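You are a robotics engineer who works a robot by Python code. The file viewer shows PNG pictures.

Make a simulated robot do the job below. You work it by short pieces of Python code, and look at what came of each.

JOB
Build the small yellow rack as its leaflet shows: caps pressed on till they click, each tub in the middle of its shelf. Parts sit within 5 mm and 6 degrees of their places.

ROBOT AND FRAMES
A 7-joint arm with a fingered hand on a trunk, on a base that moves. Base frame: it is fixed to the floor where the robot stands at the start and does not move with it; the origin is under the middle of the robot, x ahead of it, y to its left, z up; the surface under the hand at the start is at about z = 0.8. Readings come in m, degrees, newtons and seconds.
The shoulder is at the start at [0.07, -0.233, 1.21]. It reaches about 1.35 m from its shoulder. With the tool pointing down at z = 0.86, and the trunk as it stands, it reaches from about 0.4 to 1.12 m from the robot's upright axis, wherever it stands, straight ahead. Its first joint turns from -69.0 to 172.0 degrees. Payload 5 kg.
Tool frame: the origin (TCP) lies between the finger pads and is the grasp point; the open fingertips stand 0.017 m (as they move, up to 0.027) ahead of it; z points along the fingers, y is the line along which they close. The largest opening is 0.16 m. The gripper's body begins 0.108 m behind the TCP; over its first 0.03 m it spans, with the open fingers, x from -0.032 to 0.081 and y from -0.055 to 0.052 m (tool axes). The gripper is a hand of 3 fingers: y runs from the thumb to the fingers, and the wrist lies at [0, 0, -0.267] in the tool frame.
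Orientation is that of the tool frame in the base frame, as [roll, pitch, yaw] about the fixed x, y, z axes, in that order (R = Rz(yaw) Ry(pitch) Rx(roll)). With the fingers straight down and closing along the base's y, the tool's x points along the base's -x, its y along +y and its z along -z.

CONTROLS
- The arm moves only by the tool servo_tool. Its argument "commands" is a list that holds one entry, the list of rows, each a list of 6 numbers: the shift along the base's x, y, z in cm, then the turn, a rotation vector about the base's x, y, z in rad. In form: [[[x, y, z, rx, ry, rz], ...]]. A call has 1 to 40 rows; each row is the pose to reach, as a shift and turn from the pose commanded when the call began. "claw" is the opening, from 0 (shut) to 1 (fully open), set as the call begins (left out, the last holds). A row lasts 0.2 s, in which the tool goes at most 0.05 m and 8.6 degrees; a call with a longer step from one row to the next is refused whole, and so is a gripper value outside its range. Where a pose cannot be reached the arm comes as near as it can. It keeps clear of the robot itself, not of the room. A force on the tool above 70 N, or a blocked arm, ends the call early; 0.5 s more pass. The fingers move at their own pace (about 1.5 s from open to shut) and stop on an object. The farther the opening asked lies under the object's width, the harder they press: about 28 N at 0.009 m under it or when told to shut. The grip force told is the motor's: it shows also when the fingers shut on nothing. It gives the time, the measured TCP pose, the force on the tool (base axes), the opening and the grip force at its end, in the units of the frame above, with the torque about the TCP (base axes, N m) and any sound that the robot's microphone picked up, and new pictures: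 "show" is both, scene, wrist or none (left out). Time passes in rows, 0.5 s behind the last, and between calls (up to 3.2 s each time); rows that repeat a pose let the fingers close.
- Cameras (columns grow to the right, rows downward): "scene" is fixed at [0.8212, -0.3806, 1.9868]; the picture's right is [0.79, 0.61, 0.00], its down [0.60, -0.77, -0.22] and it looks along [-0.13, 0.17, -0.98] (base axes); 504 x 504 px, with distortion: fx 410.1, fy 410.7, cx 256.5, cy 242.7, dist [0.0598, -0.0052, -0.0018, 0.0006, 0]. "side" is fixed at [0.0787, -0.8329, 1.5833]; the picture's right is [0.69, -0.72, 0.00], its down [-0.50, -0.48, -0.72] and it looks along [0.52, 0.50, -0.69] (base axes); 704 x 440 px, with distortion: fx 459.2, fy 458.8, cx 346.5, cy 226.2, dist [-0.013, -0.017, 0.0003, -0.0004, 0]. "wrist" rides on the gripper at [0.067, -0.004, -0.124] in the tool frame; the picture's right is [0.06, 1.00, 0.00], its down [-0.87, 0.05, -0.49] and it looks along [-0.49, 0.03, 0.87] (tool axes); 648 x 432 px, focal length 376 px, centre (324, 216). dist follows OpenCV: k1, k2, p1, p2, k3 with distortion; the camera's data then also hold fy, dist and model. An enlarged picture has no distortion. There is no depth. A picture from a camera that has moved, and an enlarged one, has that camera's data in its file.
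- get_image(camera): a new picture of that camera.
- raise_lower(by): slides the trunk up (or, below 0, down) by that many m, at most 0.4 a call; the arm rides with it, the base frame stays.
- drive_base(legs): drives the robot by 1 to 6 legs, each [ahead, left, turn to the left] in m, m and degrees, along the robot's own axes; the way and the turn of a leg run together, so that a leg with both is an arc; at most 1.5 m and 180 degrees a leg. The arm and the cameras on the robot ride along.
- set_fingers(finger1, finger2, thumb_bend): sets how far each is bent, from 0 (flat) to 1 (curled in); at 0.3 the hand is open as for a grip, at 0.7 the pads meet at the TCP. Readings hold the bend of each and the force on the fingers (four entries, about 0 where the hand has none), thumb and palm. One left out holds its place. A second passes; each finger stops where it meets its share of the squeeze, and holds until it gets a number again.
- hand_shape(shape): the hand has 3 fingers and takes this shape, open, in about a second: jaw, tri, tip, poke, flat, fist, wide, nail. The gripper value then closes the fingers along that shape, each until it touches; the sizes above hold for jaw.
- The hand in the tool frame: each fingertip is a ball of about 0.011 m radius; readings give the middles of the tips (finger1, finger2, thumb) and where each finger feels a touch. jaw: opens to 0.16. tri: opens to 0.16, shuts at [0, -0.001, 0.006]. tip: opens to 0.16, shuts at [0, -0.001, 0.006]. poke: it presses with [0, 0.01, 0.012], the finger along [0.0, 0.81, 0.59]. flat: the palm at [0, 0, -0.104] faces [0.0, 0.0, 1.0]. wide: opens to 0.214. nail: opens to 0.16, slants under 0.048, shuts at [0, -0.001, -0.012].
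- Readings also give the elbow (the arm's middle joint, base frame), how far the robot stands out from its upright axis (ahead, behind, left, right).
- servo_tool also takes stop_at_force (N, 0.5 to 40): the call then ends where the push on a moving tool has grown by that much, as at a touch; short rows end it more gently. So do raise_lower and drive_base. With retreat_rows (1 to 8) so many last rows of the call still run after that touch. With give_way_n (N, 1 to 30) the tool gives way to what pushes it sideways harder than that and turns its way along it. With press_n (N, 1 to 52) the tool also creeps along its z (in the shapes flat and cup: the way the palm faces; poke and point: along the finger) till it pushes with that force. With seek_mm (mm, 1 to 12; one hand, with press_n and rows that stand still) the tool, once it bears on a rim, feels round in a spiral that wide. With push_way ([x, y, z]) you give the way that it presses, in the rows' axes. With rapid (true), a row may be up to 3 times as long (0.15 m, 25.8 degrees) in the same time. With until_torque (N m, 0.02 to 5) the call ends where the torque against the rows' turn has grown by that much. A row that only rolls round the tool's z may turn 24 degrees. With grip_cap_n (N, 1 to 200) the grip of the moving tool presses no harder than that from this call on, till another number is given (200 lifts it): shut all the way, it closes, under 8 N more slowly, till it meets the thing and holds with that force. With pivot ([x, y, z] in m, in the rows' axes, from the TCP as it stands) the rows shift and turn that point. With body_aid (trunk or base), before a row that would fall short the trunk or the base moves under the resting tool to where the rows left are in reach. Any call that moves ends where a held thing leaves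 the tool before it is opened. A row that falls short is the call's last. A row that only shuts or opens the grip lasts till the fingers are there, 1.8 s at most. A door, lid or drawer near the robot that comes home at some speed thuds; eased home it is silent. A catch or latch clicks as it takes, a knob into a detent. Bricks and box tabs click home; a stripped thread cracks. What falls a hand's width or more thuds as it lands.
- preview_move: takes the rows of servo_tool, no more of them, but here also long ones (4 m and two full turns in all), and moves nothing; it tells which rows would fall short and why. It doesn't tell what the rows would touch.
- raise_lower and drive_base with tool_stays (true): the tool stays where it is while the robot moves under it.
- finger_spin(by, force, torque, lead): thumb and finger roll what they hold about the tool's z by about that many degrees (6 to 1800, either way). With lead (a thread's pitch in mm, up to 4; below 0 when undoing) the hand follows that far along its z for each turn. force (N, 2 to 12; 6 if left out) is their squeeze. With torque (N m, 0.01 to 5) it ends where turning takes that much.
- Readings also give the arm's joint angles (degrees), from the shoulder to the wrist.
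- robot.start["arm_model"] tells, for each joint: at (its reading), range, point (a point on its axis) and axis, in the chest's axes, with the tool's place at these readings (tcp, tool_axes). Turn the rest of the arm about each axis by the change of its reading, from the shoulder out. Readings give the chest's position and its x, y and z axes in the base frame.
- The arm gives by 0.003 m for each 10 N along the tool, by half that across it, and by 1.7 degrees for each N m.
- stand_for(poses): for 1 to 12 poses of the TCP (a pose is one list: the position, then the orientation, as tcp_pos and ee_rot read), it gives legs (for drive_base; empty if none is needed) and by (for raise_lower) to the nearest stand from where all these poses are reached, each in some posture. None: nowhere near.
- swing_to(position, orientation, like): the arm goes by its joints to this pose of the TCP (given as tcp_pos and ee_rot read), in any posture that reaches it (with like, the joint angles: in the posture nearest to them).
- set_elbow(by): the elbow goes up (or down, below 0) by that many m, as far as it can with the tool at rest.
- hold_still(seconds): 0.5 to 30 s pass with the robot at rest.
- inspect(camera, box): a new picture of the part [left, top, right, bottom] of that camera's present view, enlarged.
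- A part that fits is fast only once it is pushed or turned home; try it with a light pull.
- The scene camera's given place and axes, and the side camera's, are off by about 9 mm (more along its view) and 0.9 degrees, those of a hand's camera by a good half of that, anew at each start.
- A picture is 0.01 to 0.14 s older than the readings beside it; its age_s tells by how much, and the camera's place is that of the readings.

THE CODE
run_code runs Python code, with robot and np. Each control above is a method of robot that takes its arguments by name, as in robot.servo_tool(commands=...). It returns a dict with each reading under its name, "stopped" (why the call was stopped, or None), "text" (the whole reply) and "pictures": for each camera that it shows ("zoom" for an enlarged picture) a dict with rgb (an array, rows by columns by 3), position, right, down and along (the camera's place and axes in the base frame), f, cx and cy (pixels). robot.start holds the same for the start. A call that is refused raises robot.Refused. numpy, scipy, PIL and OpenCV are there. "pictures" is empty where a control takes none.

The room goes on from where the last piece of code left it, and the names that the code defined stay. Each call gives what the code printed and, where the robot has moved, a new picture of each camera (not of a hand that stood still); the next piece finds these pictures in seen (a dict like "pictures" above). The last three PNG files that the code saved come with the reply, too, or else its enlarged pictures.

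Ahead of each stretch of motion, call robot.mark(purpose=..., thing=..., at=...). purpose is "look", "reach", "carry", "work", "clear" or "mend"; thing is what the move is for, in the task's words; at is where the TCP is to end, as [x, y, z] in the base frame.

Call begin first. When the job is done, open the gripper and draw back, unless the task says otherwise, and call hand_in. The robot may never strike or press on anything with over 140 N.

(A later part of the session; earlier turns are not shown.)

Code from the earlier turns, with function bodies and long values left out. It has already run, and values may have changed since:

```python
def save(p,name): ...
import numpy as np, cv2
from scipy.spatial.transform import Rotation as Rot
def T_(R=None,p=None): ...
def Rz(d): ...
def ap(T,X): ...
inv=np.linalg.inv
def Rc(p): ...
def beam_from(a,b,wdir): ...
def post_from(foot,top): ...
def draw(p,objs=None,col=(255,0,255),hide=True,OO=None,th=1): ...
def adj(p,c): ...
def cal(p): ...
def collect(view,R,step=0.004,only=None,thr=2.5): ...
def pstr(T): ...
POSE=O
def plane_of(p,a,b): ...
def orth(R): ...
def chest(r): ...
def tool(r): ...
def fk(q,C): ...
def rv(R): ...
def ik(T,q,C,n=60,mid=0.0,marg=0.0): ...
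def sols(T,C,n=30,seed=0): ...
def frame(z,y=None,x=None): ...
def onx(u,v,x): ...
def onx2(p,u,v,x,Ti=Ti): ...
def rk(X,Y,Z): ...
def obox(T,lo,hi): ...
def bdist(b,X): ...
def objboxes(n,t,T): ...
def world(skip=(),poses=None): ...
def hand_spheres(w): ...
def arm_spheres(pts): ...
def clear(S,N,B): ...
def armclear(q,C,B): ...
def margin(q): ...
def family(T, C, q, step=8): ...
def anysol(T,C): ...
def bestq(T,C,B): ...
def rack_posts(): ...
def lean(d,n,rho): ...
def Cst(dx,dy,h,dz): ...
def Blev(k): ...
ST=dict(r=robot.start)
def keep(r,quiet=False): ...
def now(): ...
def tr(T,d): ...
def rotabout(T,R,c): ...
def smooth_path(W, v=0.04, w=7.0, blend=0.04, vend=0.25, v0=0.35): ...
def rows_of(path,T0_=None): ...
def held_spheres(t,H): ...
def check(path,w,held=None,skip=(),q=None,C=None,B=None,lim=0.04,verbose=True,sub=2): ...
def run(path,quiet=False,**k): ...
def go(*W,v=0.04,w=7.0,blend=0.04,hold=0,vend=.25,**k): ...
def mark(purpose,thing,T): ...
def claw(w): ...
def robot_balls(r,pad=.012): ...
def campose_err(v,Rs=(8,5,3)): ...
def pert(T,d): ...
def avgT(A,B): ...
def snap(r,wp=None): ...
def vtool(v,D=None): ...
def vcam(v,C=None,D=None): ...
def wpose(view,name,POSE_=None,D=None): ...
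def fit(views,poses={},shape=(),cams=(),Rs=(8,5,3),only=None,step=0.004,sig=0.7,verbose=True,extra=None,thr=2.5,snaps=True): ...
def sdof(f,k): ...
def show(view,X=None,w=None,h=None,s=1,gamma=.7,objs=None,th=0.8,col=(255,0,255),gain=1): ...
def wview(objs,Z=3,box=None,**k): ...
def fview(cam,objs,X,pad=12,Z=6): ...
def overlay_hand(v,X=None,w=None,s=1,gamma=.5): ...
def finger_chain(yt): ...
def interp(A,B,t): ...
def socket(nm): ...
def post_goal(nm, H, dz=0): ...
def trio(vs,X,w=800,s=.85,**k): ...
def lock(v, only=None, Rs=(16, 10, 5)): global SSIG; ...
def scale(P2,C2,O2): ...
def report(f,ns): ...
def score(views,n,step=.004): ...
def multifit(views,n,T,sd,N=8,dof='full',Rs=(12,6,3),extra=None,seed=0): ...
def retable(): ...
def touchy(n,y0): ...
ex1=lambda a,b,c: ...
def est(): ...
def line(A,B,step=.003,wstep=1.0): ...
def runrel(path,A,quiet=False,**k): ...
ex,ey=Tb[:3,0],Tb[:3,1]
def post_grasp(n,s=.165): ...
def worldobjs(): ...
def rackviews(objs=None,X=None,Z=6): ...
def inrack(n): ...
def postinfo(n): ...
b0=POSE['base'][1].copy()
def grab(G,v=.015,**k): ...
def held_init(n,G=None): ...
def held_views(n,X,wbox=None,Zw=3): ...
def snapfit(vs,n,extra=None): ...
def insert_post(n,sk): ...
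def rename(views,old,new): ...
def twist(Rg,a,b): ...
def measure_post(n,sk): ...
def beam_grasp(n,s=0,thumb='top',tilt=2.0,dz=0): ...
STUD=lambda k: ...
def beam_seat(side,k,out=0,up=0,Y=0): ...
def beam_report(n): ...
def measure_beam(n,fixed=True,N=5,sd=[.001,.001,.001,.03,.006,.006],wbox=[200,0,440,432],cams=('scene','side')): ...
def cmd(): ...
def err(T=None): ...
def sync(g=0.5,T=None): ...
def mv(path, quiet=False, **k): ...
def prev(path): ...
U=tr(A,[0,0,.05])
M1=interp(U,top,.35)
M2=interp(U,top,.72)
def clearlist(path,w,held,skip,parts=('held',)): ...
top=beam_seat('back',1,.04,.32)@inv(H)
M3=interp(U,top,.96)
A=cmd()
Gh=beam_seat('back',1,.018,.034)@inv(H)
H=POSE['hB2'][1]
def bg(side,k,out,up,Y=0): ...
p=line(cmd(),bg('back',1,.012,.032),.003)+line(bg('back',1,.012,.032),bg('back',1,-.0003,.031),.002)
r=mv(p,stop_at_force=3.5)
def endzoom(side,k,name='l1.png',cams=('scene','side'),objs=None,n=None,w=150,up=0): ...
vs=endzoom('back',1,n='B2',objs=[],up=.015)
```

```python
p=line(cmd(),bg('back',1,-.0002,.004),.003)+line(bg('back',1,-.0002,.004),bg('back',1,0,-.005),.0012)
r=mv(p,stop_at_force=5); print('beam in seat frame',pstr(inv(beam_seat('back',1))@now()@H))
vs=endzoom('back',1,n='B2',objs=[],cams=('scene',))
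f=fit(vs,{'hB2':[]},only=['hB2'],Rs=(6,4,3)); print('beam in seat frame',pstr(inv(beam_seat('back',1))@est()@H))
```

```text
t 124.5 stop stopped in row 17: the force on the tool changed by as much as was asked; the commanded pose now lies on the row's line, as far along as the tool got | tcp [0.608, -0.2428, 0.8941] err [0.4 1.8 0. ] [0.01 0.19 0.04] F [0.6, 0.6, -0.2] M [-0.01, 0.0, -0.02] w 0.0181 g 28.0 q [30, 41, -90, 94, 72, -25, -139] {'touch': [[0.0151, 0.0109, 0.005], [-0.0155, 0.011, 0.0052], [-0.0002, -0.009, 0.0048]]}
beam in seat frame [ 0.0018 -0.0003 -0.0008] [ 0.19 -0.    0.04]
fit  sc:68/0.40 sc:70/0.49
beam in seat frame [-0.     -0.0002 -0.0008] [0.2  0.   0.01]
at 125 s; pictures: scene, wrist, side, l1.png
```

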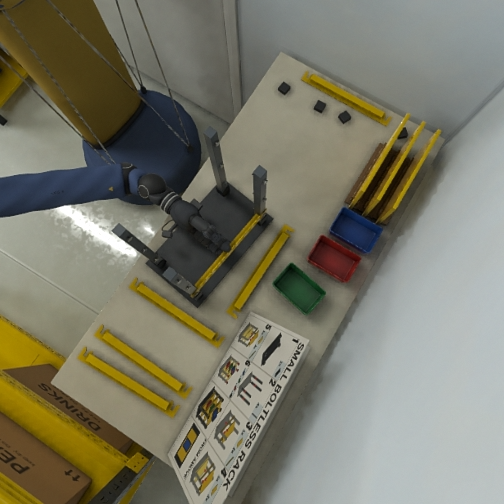

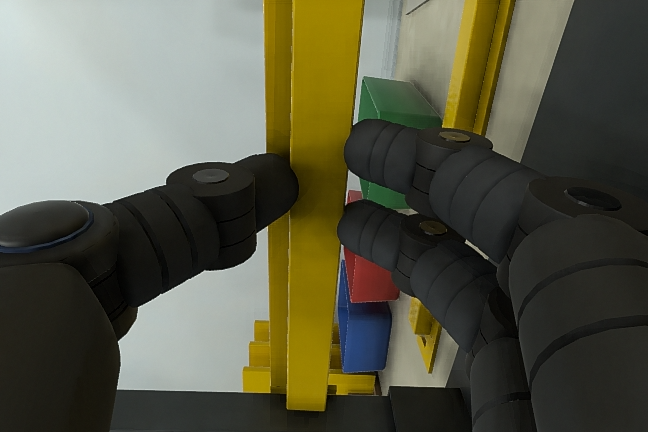

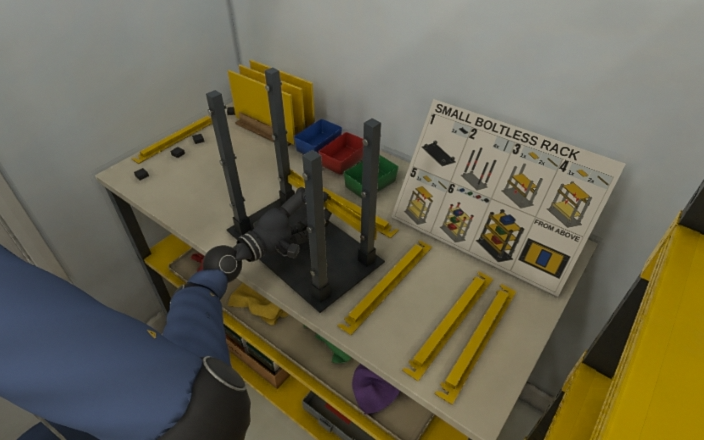

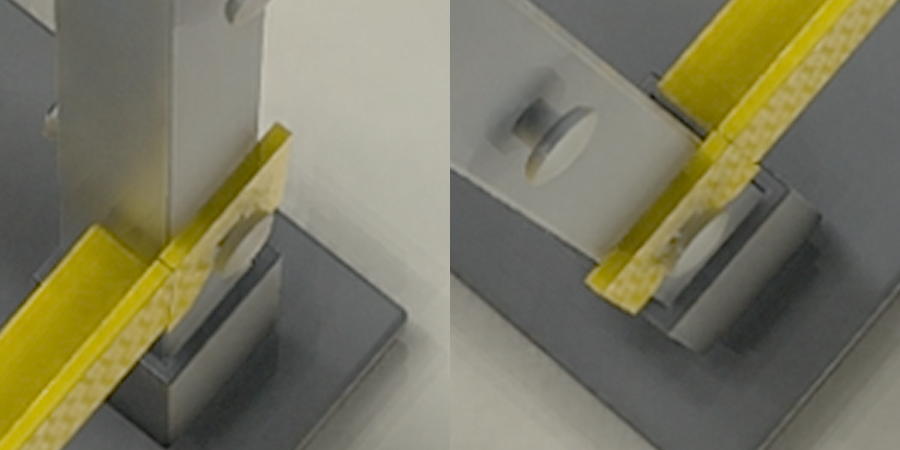

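```python
def beam_seat(side,k,out=0,up=0,Y=0):
    g=1 if side=='back' else -1
    R=np.c_[[0,g,0],[-g,0,0],[0,0,1]]; return POSE['base'][1]@T_(R,[g*(.081+.00255+out),Y,STUD(k)+.0169+up])
POSE['B2']=['beam',beam_seat('back',1,.0005)]
sync(.5,est())
def beam_grasp(n,s=0,thumb='top'):
    # TCP pose at which all tips touch down
    B=POSE[n][1]; sg=1 if thumb=='top' else -1; tilt=0.2 if thumb=='top' else -3.5
    R=frame(-B[:3,1],y=-sg*B[:3,2]); R=Rot.from_rotvec(B[:3,0]*np.radians(tilt)).as_matrix()@R
    c=ap(B,[s,0.0 if thumb=='top' else .0013,-.0199]); return T_(R,c-R@np.array([0,-.0005,.018]))
print(POSE['B5'][1][:3,0])
G=beam_grasp('B5',.05,'bottom'); print(pstr(G),G[:3,2])
A=cmd(); W1=tr(A,-ex*.03); W2=interp(A,G,.25); W2[:3,3]=[.59,-.25,.99]; W3=interp(A,G,.75); W3[:3,3]=[.70,-.265,.99]
p=smooth_path([A,W1,W2,W3,tr(G,[0,0,.09]),tr(G,[0,0,.02])],blend=.03); qs=check(p,.03,lim=.05); okk=prev(p); clearlist(p+[G],.028,None,['B5'],('tip','finger','palm','cam'))
```

```text
[ 0.0797 -0.9968  0.    ]
[ 0.7186 -0.2706  0.8197] [176.5    0.   -85.43] [-0.0609 -0.0049 -0.9981]
rows 18 ikbad [] margin 0 q7 -143.0 -57.0 qend [ 69.  26. -87.  53. -77. -10. -68.] {'wrist': '24mm P1@7', 'finger': '16mm green@17', 'tip': '11mm B2l@0', 'palm': '29mm base@0', 'cam': '15mm P3@10', 'flange': '52mm table@0', 'fore': '21mm P3@17'}
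preview: every row is in reach
0:tip/B2l 10  1:tip/B2l 16  2:tip/B2l 20  3:cam/P1 27  4:cam/P1 24  5:cam/P1 22  6:cam/P1 32  7:tip/B2 45  8:cam/P3 24  9:cam/P3 15  10:cam/P3 18  11:cam/P3s2 33  12:tip/B2 54  13:tip/B2 46  14:finger/B2 42  15:tip/green 28  16:tip/green 20  17:finger/green 16  18:tip/table 0
at 125 s; pictures: scene, wrist, side
```

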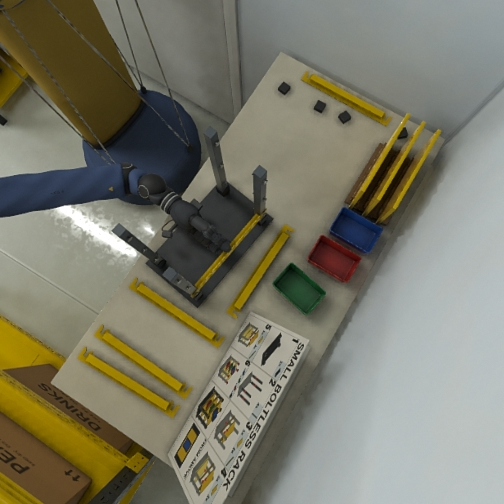

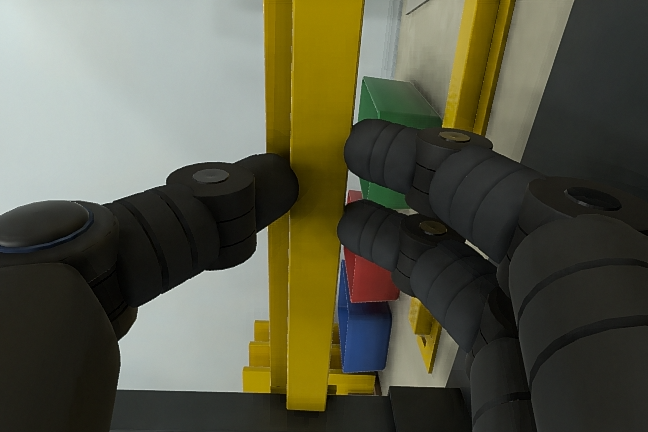

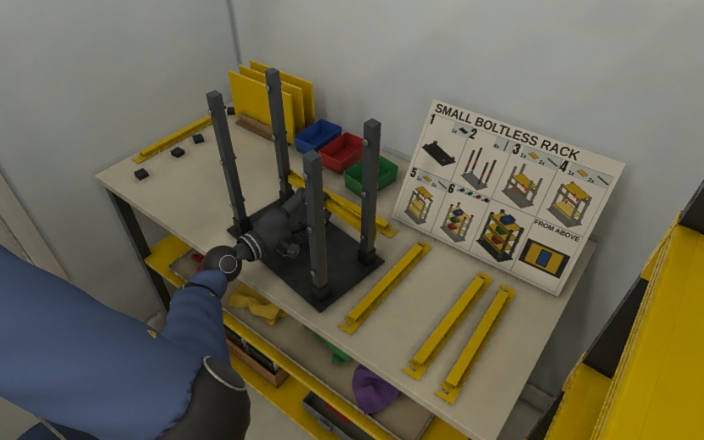

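```python
W1=tr(A,-ex*.03+ey*.008); W2=interp(A,G,.15); W2[:3,3]=[.59,-.212,1.01]; W3=interp(A,G,.6); W3[:3,3]=[.69,-.215,1.07]; W4=interp(A,G,.95); W4[:3,3]=[.72,-.25,1.0]
p=smooth_path([A,W1,W2,W3,W4,tr(G,[0,0,.10])],blend=.03); qs=check(p,.03,lim=.05); okk=prev(p); clearlist(p,.028,None,['B5'],('tip','finger','palm','cam'))
for q in qs[::3]: print(q.round(),round(armclear(q,chest(ST['r']),world()),3))
```

```text
rows 18 ikbad [] margin 0 q7 -150.0 -48.0 qend [ 77.  28. -94.  61. -78.  -3. -62.] {'wrist': '56mm P2@7', 'finger': '20mm base@0', 'tip': '11mm B2l@0', 'palm': '29mm base@0', 'cam': '43mm P1@0', 'flange': '51mm table@0', 'fore': '44mm P1@7'}
preview: every row is in reach
0:tip/B2l 10  1:tip/B2l 15  2:tip/B2l 32  3:tip/B2 61  4:palm/P2 61  5:palm/P2 62  6:palm/P2 64  7:palm/P4 67  8:palm/P4 62  9:palm/P4 64  10:cam/P3 61  11:cam/P3 59  12:cam/P3 66  13:cam/P3s2 80  14:tip/B2 86  15:tip/B2 66  16:tip/B2 55  17:finger/B2 48
[  28.   41.  -89.   95.   73.  -24. -141.] 0.103
[  32.   46.  -83.  115.   63.  -45. -150.] 0.15
[  37.   50.  -61.  118.  -10.  -66. -101.] 0.059
[ 52.  39. -51. 104. -82. -52. -51.] 0.086
[ 71.  37. -74.  86. -83. -25. -50.] 0.141
[ 77.  30. -90.  66. -81.  -7. -59.] 0.116
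at 125 s; pictures: scene, wrist, side
```

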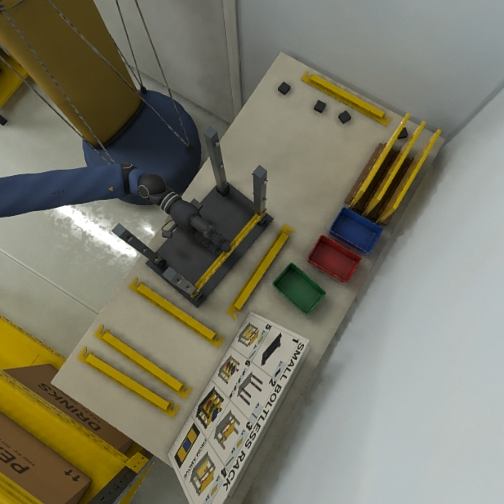

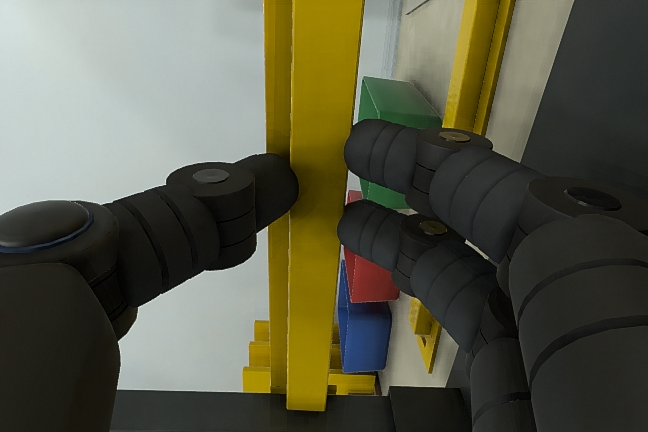

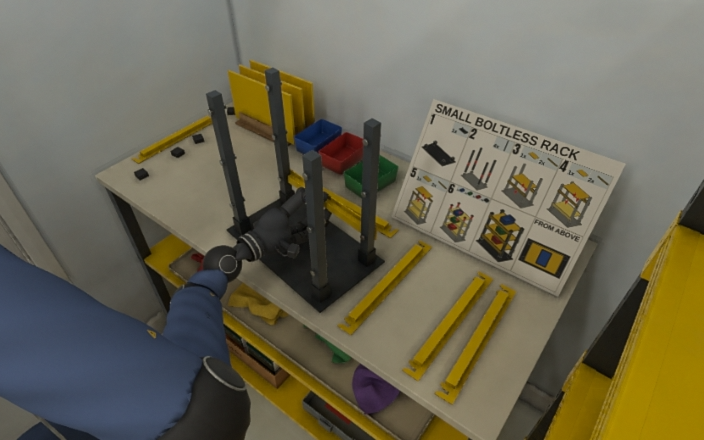

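```python
W2[:3,3]=[.595,-.212,1.04]; W3[:3,3]=[.69,-.215,1.09]
p=smooth_path([A,W1,W2,W3,W4,tr(G,[0,0,.10])],blend=.03,w=5.5); qs=check(p,.03,lim=.05)
mark('clear','beam',W1); mv([A,A],claw=claw(.03),quiet=True)
mark('reach','beam',G); r=mv(p); print(r['elbow'])
check(line(cmd(),G,.03),.028,lim=.03)
vs=rackviews(); f=fit(vs,{n:'full' for n in('P1','P2','P3','P4','B2')},only=['P1','P2','P3','P4','B2'],Rs=(8,5,3,2.5))
for n in('P1','P2','P3','P4'): print(postinfo(n))
print('B2',pstr(inv(beam_seat('back',1))@POSE['B2'][1]))
save(trio(vs,ap(b0,[0,0,.15]),1200,.6),'l1.png')
```

```text
rows 22 ikbad [] margin 0 q7 -151.0 -46.0 qend [ 77.  28. -94.  61. -79.  -3. -62.] {'wrist': '63mm P2@8', 'finger': '20mm base@0', 'tip': '11mm B2l@0', 'palm': '29mm base@0', 'cam': '43mm P1@0', 'flange': '51mm table@0', 'fore': '59mm P1@8'}
t 131.6 stop None | tcp [0.7189, -0.2714, 0.9207] err [ 0.3 -0.8  1. ] [ 0.21 -0.18 -0.27] F [-0.3, 0.2, -1.0] M [-0.02, 0.01, 0.0] w 0.0317 g 0.1 q [82, 29, -104, 65, -73, 2, -57] {}
[0.3877, -0.4733, 1.4257]
rows 4 ikbad [] margin 12 q7 -62.0 -59.0 qend [  76.   24. -107.   55.  -67.    3.  -62.] {'finger': '14mm green@3', 'tip': '0mm table@3', 'fore': '30mm P3@3'}
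fit  sc:297/0.26 si:604/0.40
P1 foot [ -71.4 -141.2   10.3] top [ -72.2 -142.5  370.3] yaw 179.5
P2 foot [-69.9 140.2   7.7] top [-70.1 140.1 367.7] yaw 179.4
P3 foot [  69.7 -140.3    8.4] top [  69.2 -140.5  368.4] yaw -179.9
P4 foot [ 69.9 140.5   7.7] top [ 70.2 140.2 367.7] yaw -180.0
B2 [-0.0003  0.0002  0.0008] [-2.81 -0.11 -0.  ]
at 132 s; pictures: scene, wrist, side, l1.png
```

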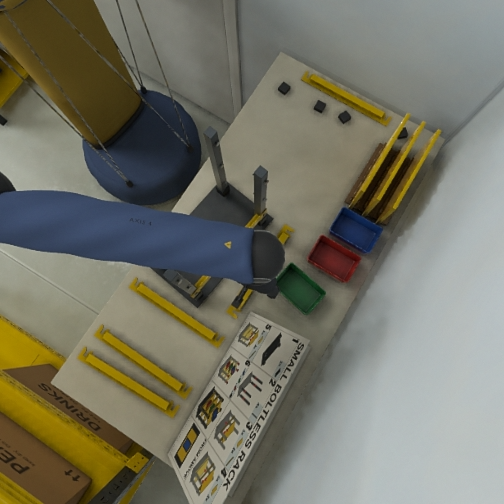

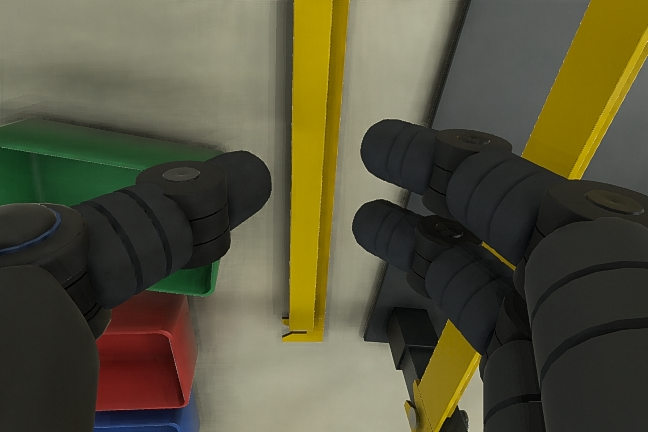

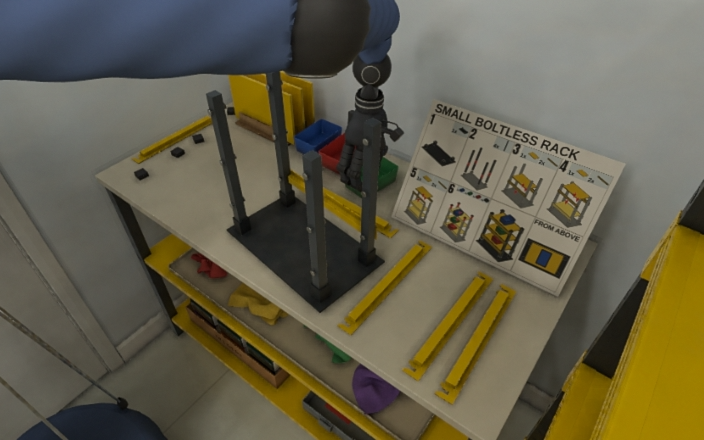

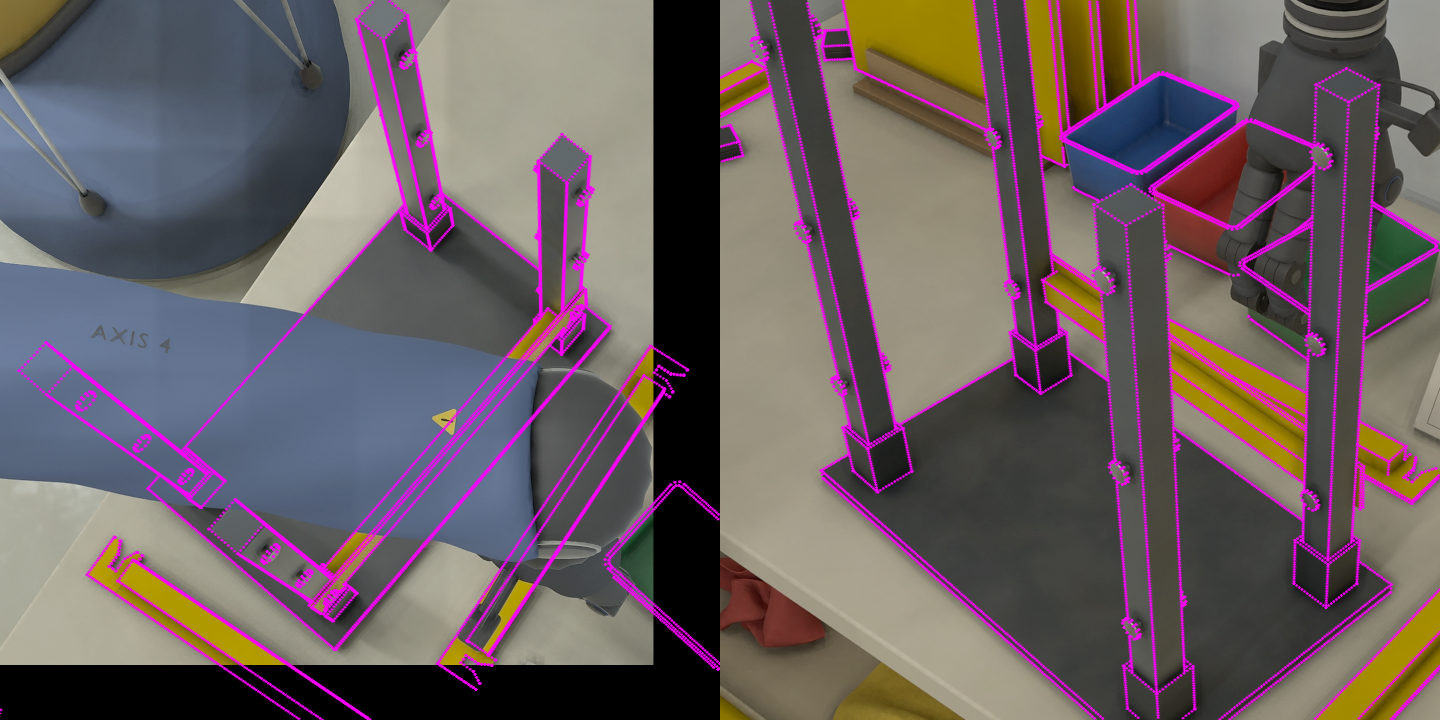

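```python
POSE['P1']=['post',socket('FR')@T_(Rz(180))]
def pick_beam(n,G):
    sync(.4)
    p=smooth_path([cmd(),tr(G,[0,0,.012])],v=.03,vend=.2) if cmd()[2,3]-G[2,3]>.025 else []
    if p: mv(p,quiet=True,claw=claw(.027))
    p=line(cmd(),tr(G,[0,0,.003]),.003)+line(tr(G,[0,0,.003]),tr(G,[0,0,-.0026]),.0014)
    r=mv(p+[p[-1]],claw=claw(.027)); print(pstr(inv(G)@now()),r['finger forces'],r.get('touch'))
    return r
r=pick_beam('B5',G)
```

```text
t 135.4 stop None | tcp [0.7187, -0.2705, 0.8193] err [0.1 0.1 2.2] [ 0.33 -0.38 -0.37] F [0.5, 0.0, 6.0] M [-0.03, -0.19, -0.05] w 0.0262 g 0.0 q [77, 25, -110, 58, -65, 4, -59] {'touch': [None, None, [0.0024, -0.0273, 0.0179]]}
[-0.0001 -0.0001  0.0004] [ 0.4  -0.32  0.35] [0.0, 0.1, 0.0, 0.0, 6.1, 0.0] [None, None, [0.0024, -0.0273, 0.0179]]
at 135 s; pictures: scene, wrist, side
```

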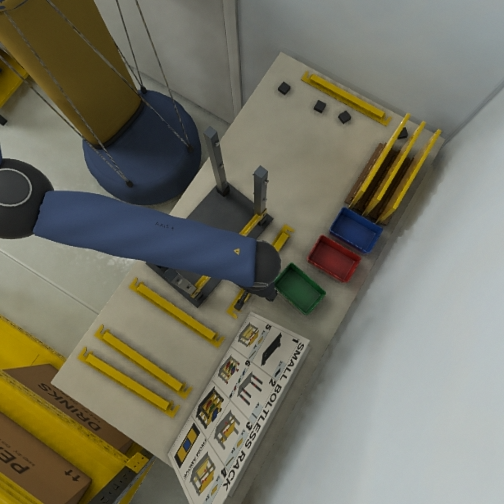

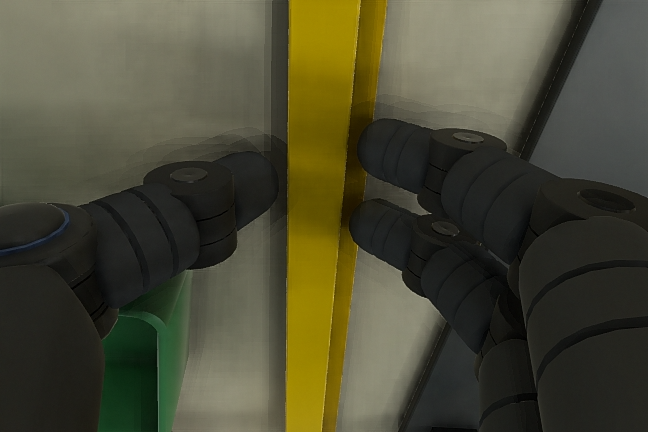

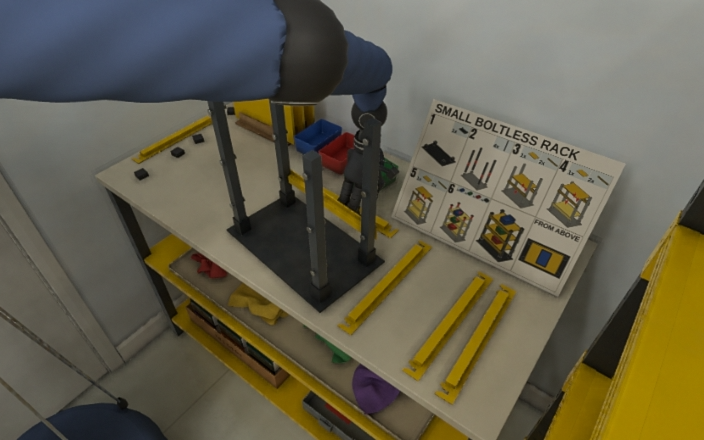

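```python
A=cmd(); B_=rotabout(A,Rot.from_rotvec(POSE['B5'][1][:3,0]*np.radians(1.5)).as_matrix(),ap(A,[0,-.025,.018])); B_=tr(B_,[0,0,-.0005])
mv([interp(A,B_,.5),B_],quiet=True); r=mv([B_]*4,claw=0.0); print(r['fingertips'],r['finger forces'])
H=held_init('B5')
mark('carry','beam',rk(0,-.14,.385))
r=mv(smooth_path([cmd(),tr(cmd(),[0,0,.035])],v=.012)); print(r['fingertips'],r['finger forces'])
vs=measure_beam('B5',cams=('scene','side'))
```

```text
t 137.8 stop None | tcp [0.718, -0.2691, 0.8199] err [-0.1  1.5  3.9] [ 0.21 -0.08 -0.07] F [3.2, -0.6, 7.5] M [0.03, 0.09, 0.08] w 0.0191 g 28.2 q [77, 26, -109, 59, -64, 3, -58] {'mean force': [1.65, -0.42, 7.24], 'touch': [[0.0123, 0.0178, 0.0171], [-0.0194, 0.0182, 0.018], [0.0003, -0.0097, 0.004]]}
[[0.015, 0.0195, 0.007], [-0.0145, 0.0201, 0.0077], [0.0001, -0.0176, 0.0023]] [13.3, 13.0, 0.0, 0.0, 29.4, 0.0]
t 139.2 stop None | tcp [0.7172, -0.2692, 0.8521] err [-0.9  1.4  1.1] [ 0.12 -0.29 -0.27] F [0.7, 0.1, -1.2] M [-0.06, -0.03, 0.06] w 0.0182 g 27.9 q [79, 27, -108, 63, -66, 2, -57] {'touch': [[0.0163, 0.0171, 0.0176], [-0.0145, 0.0169, 0.0168], [-0.0001, -0.0091, 0.0054]]}
[[0.015, 0.0195, 0.007], [-0.0145, 0.0201, 0.0077], [0.0001, -0.0176, 0.0023]] [12.6, 13.3, 0.0, 0.0, 25.7, 0.0]
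fit  wr:83/0.23 sc:28/0.30 si:64/0.26
hB5 scores [94, 94, 93, 92, 88] [-0.0481  0.0167  0.0224] [-77.22   2.02   0.47] [0.17 0.07 0.23 0.48 0.1  0.05]
fit  wr:83/0.21 sc:28/0.12 si:63/0.21
ledge face centre in tool [-48.7   0.6   3.5] axes [[0.999, 0.008, -0.036], [-0.036, 0.222, -0.974], [-0.0, 0.975, 0.222]]
true-tcp [ 0.4 -0.7 -0.8]
at 139 s; pictures: scene, wrist, side, l1.png
```

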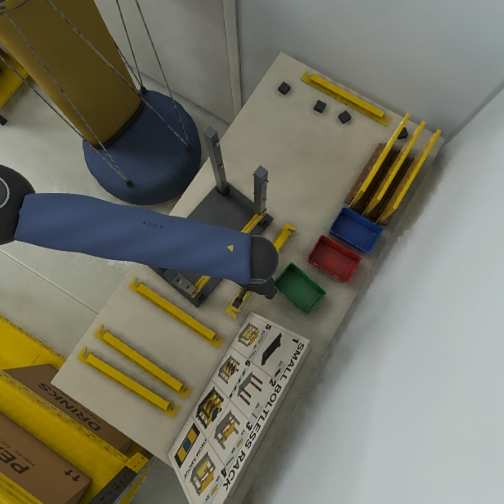

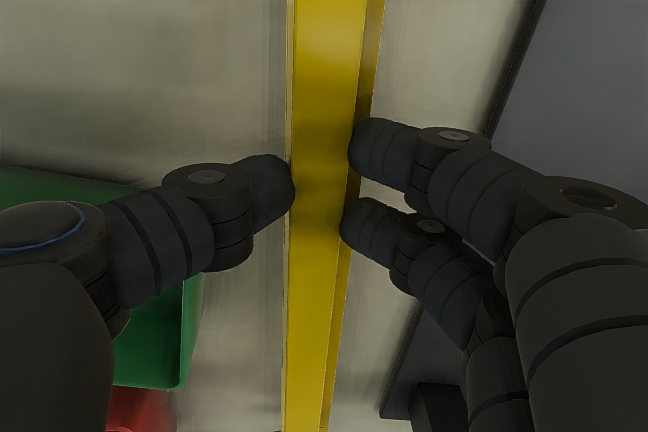

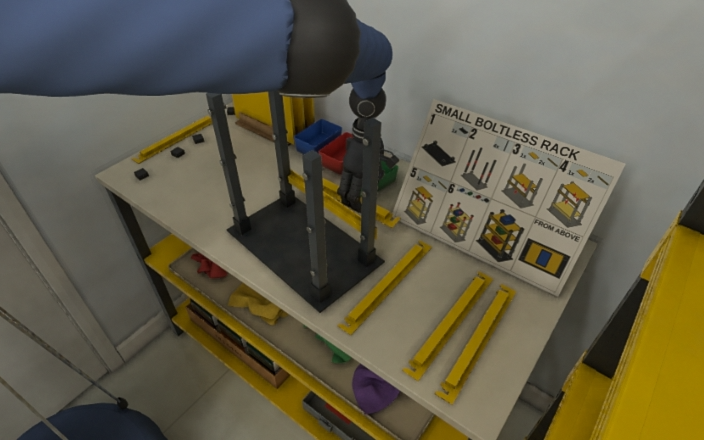

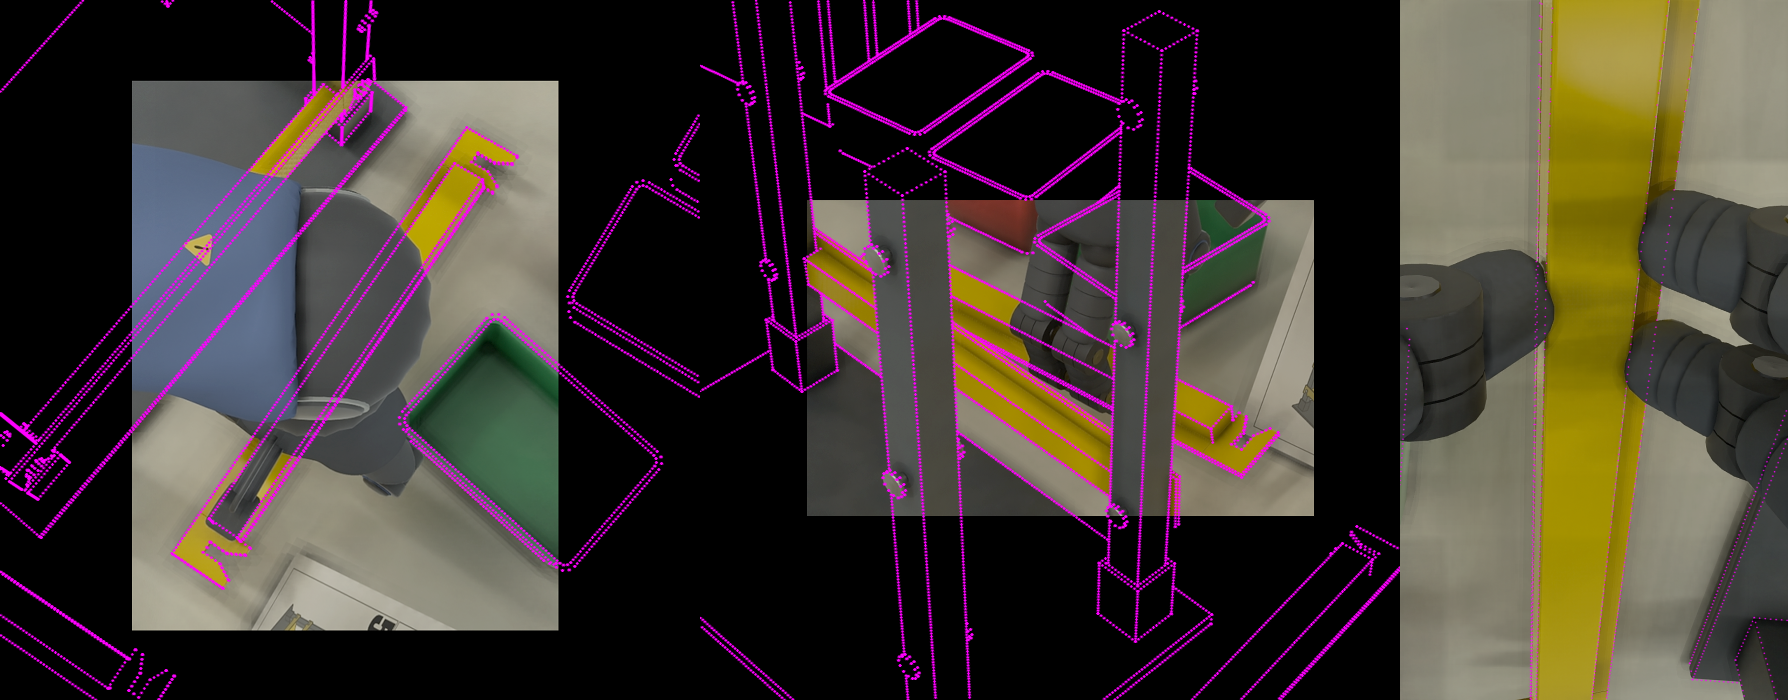

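```python
H1=POSE['hB5'][1].copy()
r=mv(smooth_path([cmd(),tr(cmd(),[0.003,0,.06])],v=.012)); print(r['fingertips'],r['finger forces'])
vs=measure_beam('B5',cams=('scene','side')); print(pstr(inv(H1)@POSE['hB5'][1]))
```

```text
t 141.0 stop None | tcp [0.7193, -0.2699, 0.9113] err [-1.8  0.7  0.3] [ 0.12 -0.29 -0.27] F [-0.2, -0.8, -1.1] M [-0.07, -0.02, 0.02] w 0.0172 g 28.9 q [83, 29, -108, 67, -69, 3, -55] {'touch': [[0.0149, 0.0164, 0.0171], [-0.014, 0.0167, 0.0166], [0.0002, -0.0104, 0.0053]]}
[[0.015, 0.0195, 0.007], [-0.0145, 0.0201, 0.0077], [0.0001, -0.0176, 0.0023]] [12.2, 13.0, 0.1, 0.1, 25.0, 0.0]
fit  wr:87/0.33 sc:19/0.23 si:86/0.24
hB5 scores [107, 107, 107, 107, 106] [-0.0484  0.0168  0.0232] [-78.24   2.36   0.43] [0.16 0.08 0.19 0.53 0.08 0.06]
fit  wr:80/0.43 sc:19/0.13 si:86/0.21
ledge face centre in tool [-48.8   0.3   4.3] axes [[0.999, 0.007, -0.041], [-0.041, 0.206, -0.978], [0.001, 0.979, 0.206]]
true-tcp [-0.  -0.5 -0.3]
[-0.     -0.0005  0.0002] [-0.93  0.11  0.28]
at 141 s; pictures: scene, wrist, side, l1.png
```

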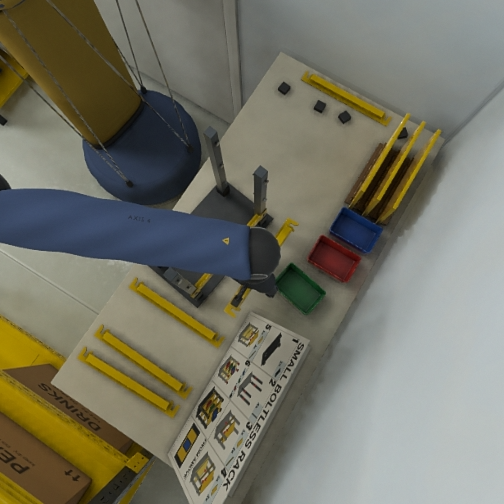

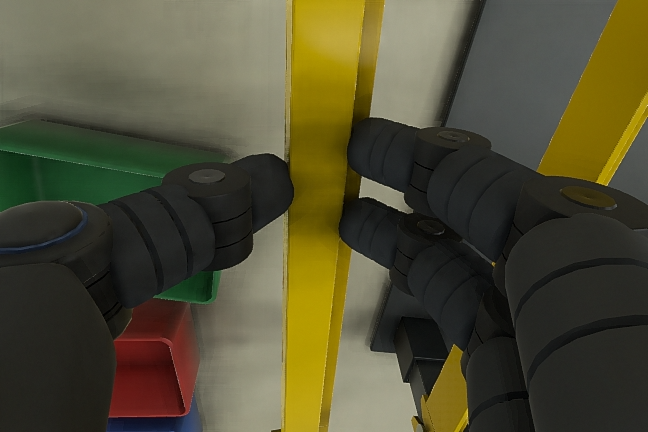

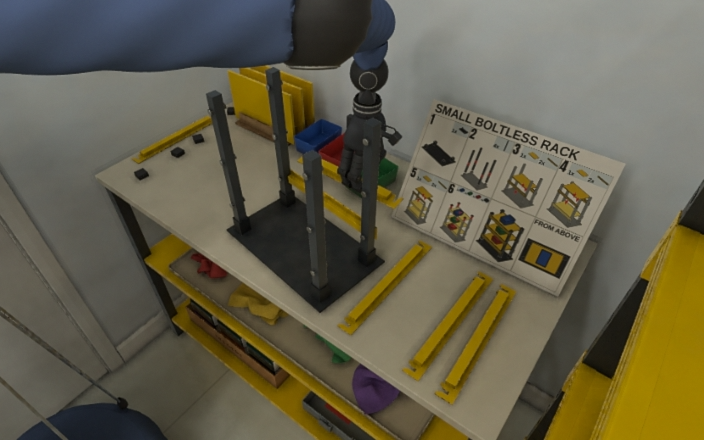

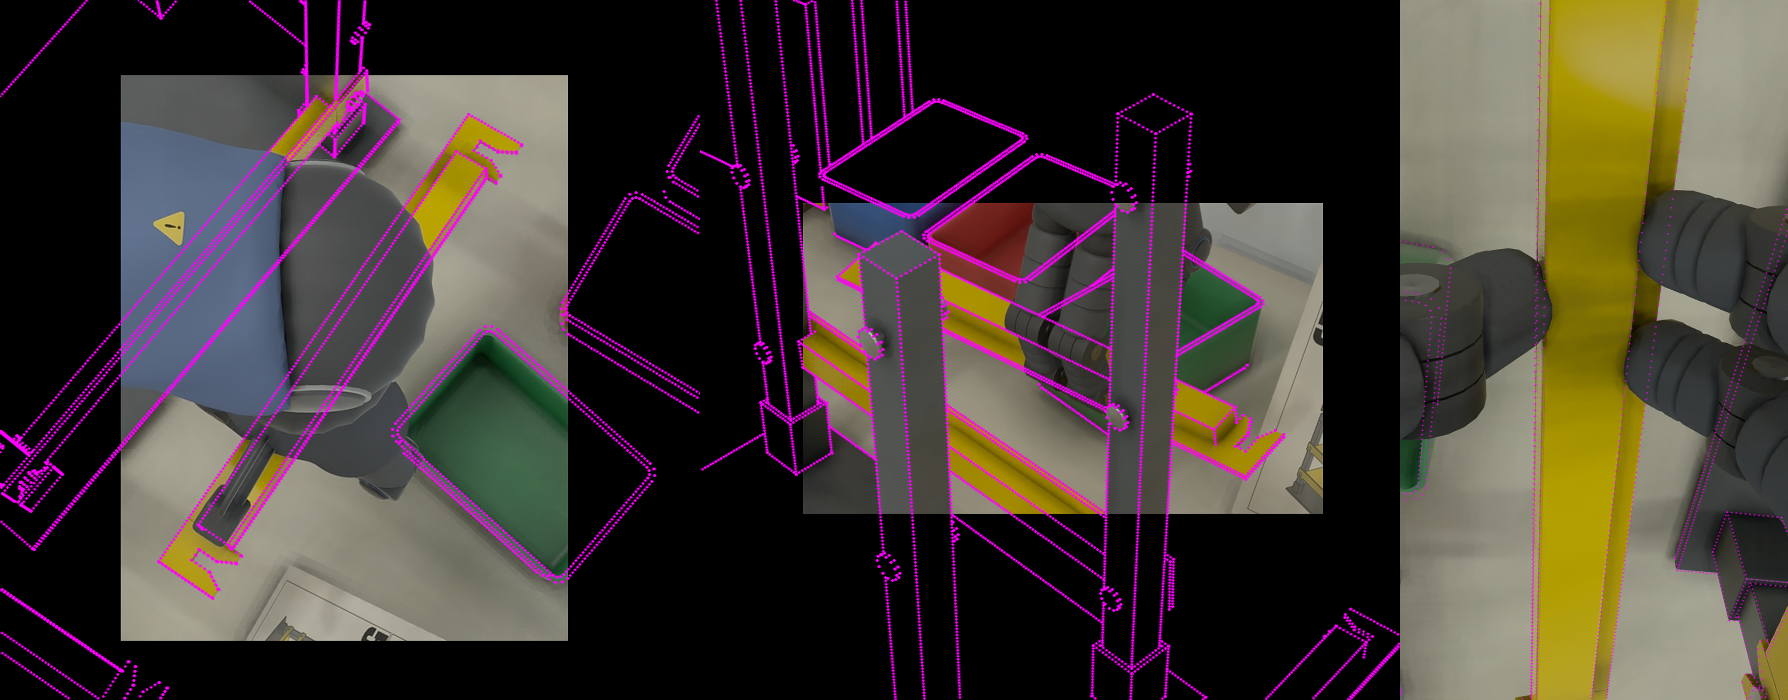

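```python
def station(up=0): return POSE['base'][1]@T_(np.c_[[1,0,0],[0,0,1],[0,-1,0]],[0,-.1585,.3676+up])
H=POSE['hB5'][1]; A=cmd(); Gst=station(.010)@inv(H); print(pstr(Gst),Gst[:3,2])
U=tr(A,[0.005,0,.27]); U=interp(U,Gst,.0); M1=interp(U,Gst,.35); M1[:3,3]=[.70,-.31,1.255]; M2=tr(Gst,[0,0,.045])
p=smooth_path([A,U,M1,M2,Gst],vend=.15); qs=check(p,.02,('beam',H),skip=['B5'],lim=.05); okk=prev(p); clearlist(p,.02,('beam',H),['B5'])
```

```text
[ 0.5874 -0.3831  1.1949] [168.12   2.37  -1.66] [-0.0463 -0.2046 -0.9778]
rows 22 ikbad [] margin 2 q7 -125.0 -52.0 qend [ 119.   39. -131.  100.  -76.   13. -125.] {'finger': '38mm P3@21', 'tip': '11mm P3@21', 'held': '9mm P3@21'}
preview: every row is in reach
0:held/P4s0 55  1:held/P4 63  2:held/P4 64  3:held/P4s1 57  4:held/P4 65  5:held/P4 66  6:held/P4s2 59  7:held/P4s2 46  8:held/P4 20  9:held/P4 28  10:held/P4 49  11:held/P4 66  12:held/P3 89  13:held/P3 77  14:held/P3 67  15:held/P3 60  16:held/P3 57  17:held/P1 55  18:held/P1 54  19:held/P3 38  20:held/P3 19  21:held/P3 9
at 141 s; pictures: scene, wrist, side
```

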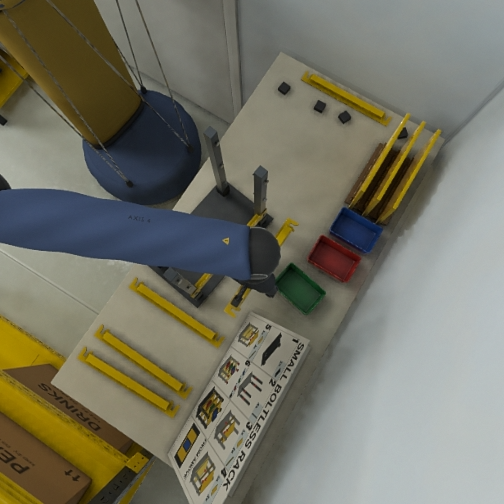

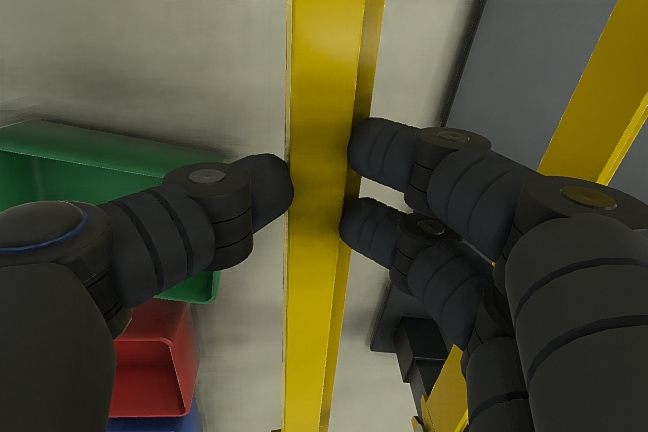

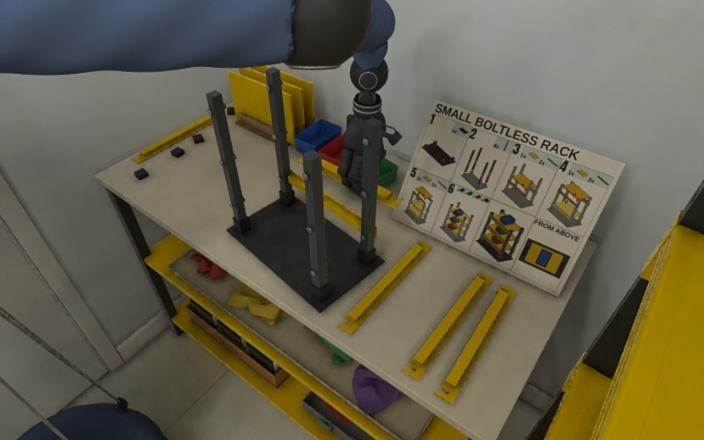

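```python
Gst=station(.014)@inv(H)
U=tr(A,[0.012,0,.305]); M1=interp(U,Gst,.35); M1[:3,3]=[.70,-.32,1.26]; M2=tr(Gst,[0,0,.04])
p=smooth_path([A,U,M1,M2,Gst],vend=.2); qs=check(p,.02,('beam',H),skip=['B5'],lim=.05); clearlist(p,.02,('beam',H),['B5'])
r=mv(p+[p[-1]]); print(r['fingertips'],r['finger forces'])
vs=measure_beam('B5',cams=('scene','side')); print('beam in station frame',pstr(inv(station())@est()@POSE['hB5'][1]),err(est()))
```

```text
rows 23 ikbad [] margin 2 q7 -125.0 -52.0 qend [ 119.   39. -132.  100.  -76.   14. -125.] {'finger': '41mm P3@22', 'tip': '14mm P3@22', 'held': '13mm P3@22'}
0:held/P4s0 56  1:held/P4 64  2:held/P4 66  3:held/P4s1 60  4:held/P4 69  5:held/P4 70  6:held/P4s2 64  7:held/P4s2 71  8:held/P4 59  9:held/P4 41  10:held/P4 44  11:held/P4 59  12:held/P4 73  13:held/P3 90  14:held/P3 78  15:held/P3 68  16:held/P3 62  17:held/P3 58  18:held/P3 56  19:held/P1 54  20:held/P3 45  21:held/P3 25  22:held/P3 13
t 146.3 stop None | tcp [0.588, -0.384, 1.1978] err [ 0.6 -0.9 -1.1] [ 0.38  0.02 -0.16] F [0.2, -0.5, -1.1] M [0.01, -0.06, -0.04] w 0.0129 g 28.1 q [123, 36, -138, 101, -71, 17, -123] {'touch': [[0.015, 0.0104, 0.0147], [-0.0146, 0.0124, 0.0174], [0.0004, -0.0061, 0.0071]]}
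[[0.0147, 0.0137, 0.0058], [-0.0147, 0.0153, 0.006], [0.0002, -0.0127, 0.002]] [14.7, 11.7, 0.1, 0.0, 18.8, 0.0]
fit  wr:46/0.18 sc:25/0.57 si:45/0.63
hB5 scores [35, 35, 33, 33, 32] [-0.0475  0.0182  0.0229] [-81.61   1.91   0.91] [0.22 0.11 0.18 0.88 0.1  0.08]
fit  wr:50/0.17 sc:24/0.66 si:43/0.59
ledge face centre in tool [-47.8   0.7   5.5] axes [[0.999, 0.016, -0.033], [-0.035, 0.149, -0.988], [-0.011, 0.989, 0.149]]
true-tcp [ 0.3 -0.1  0.5]
beam in station frame [0.0015 0.0135 0.0021] [-2.94 -0.72 -0.43] (array([ 0.9334, -1.0027, -0.5094]), array([ 0.3712,  0.0848, -0.1594]))
at 146 s; pictures: scene, wrist, side, l1.png
```

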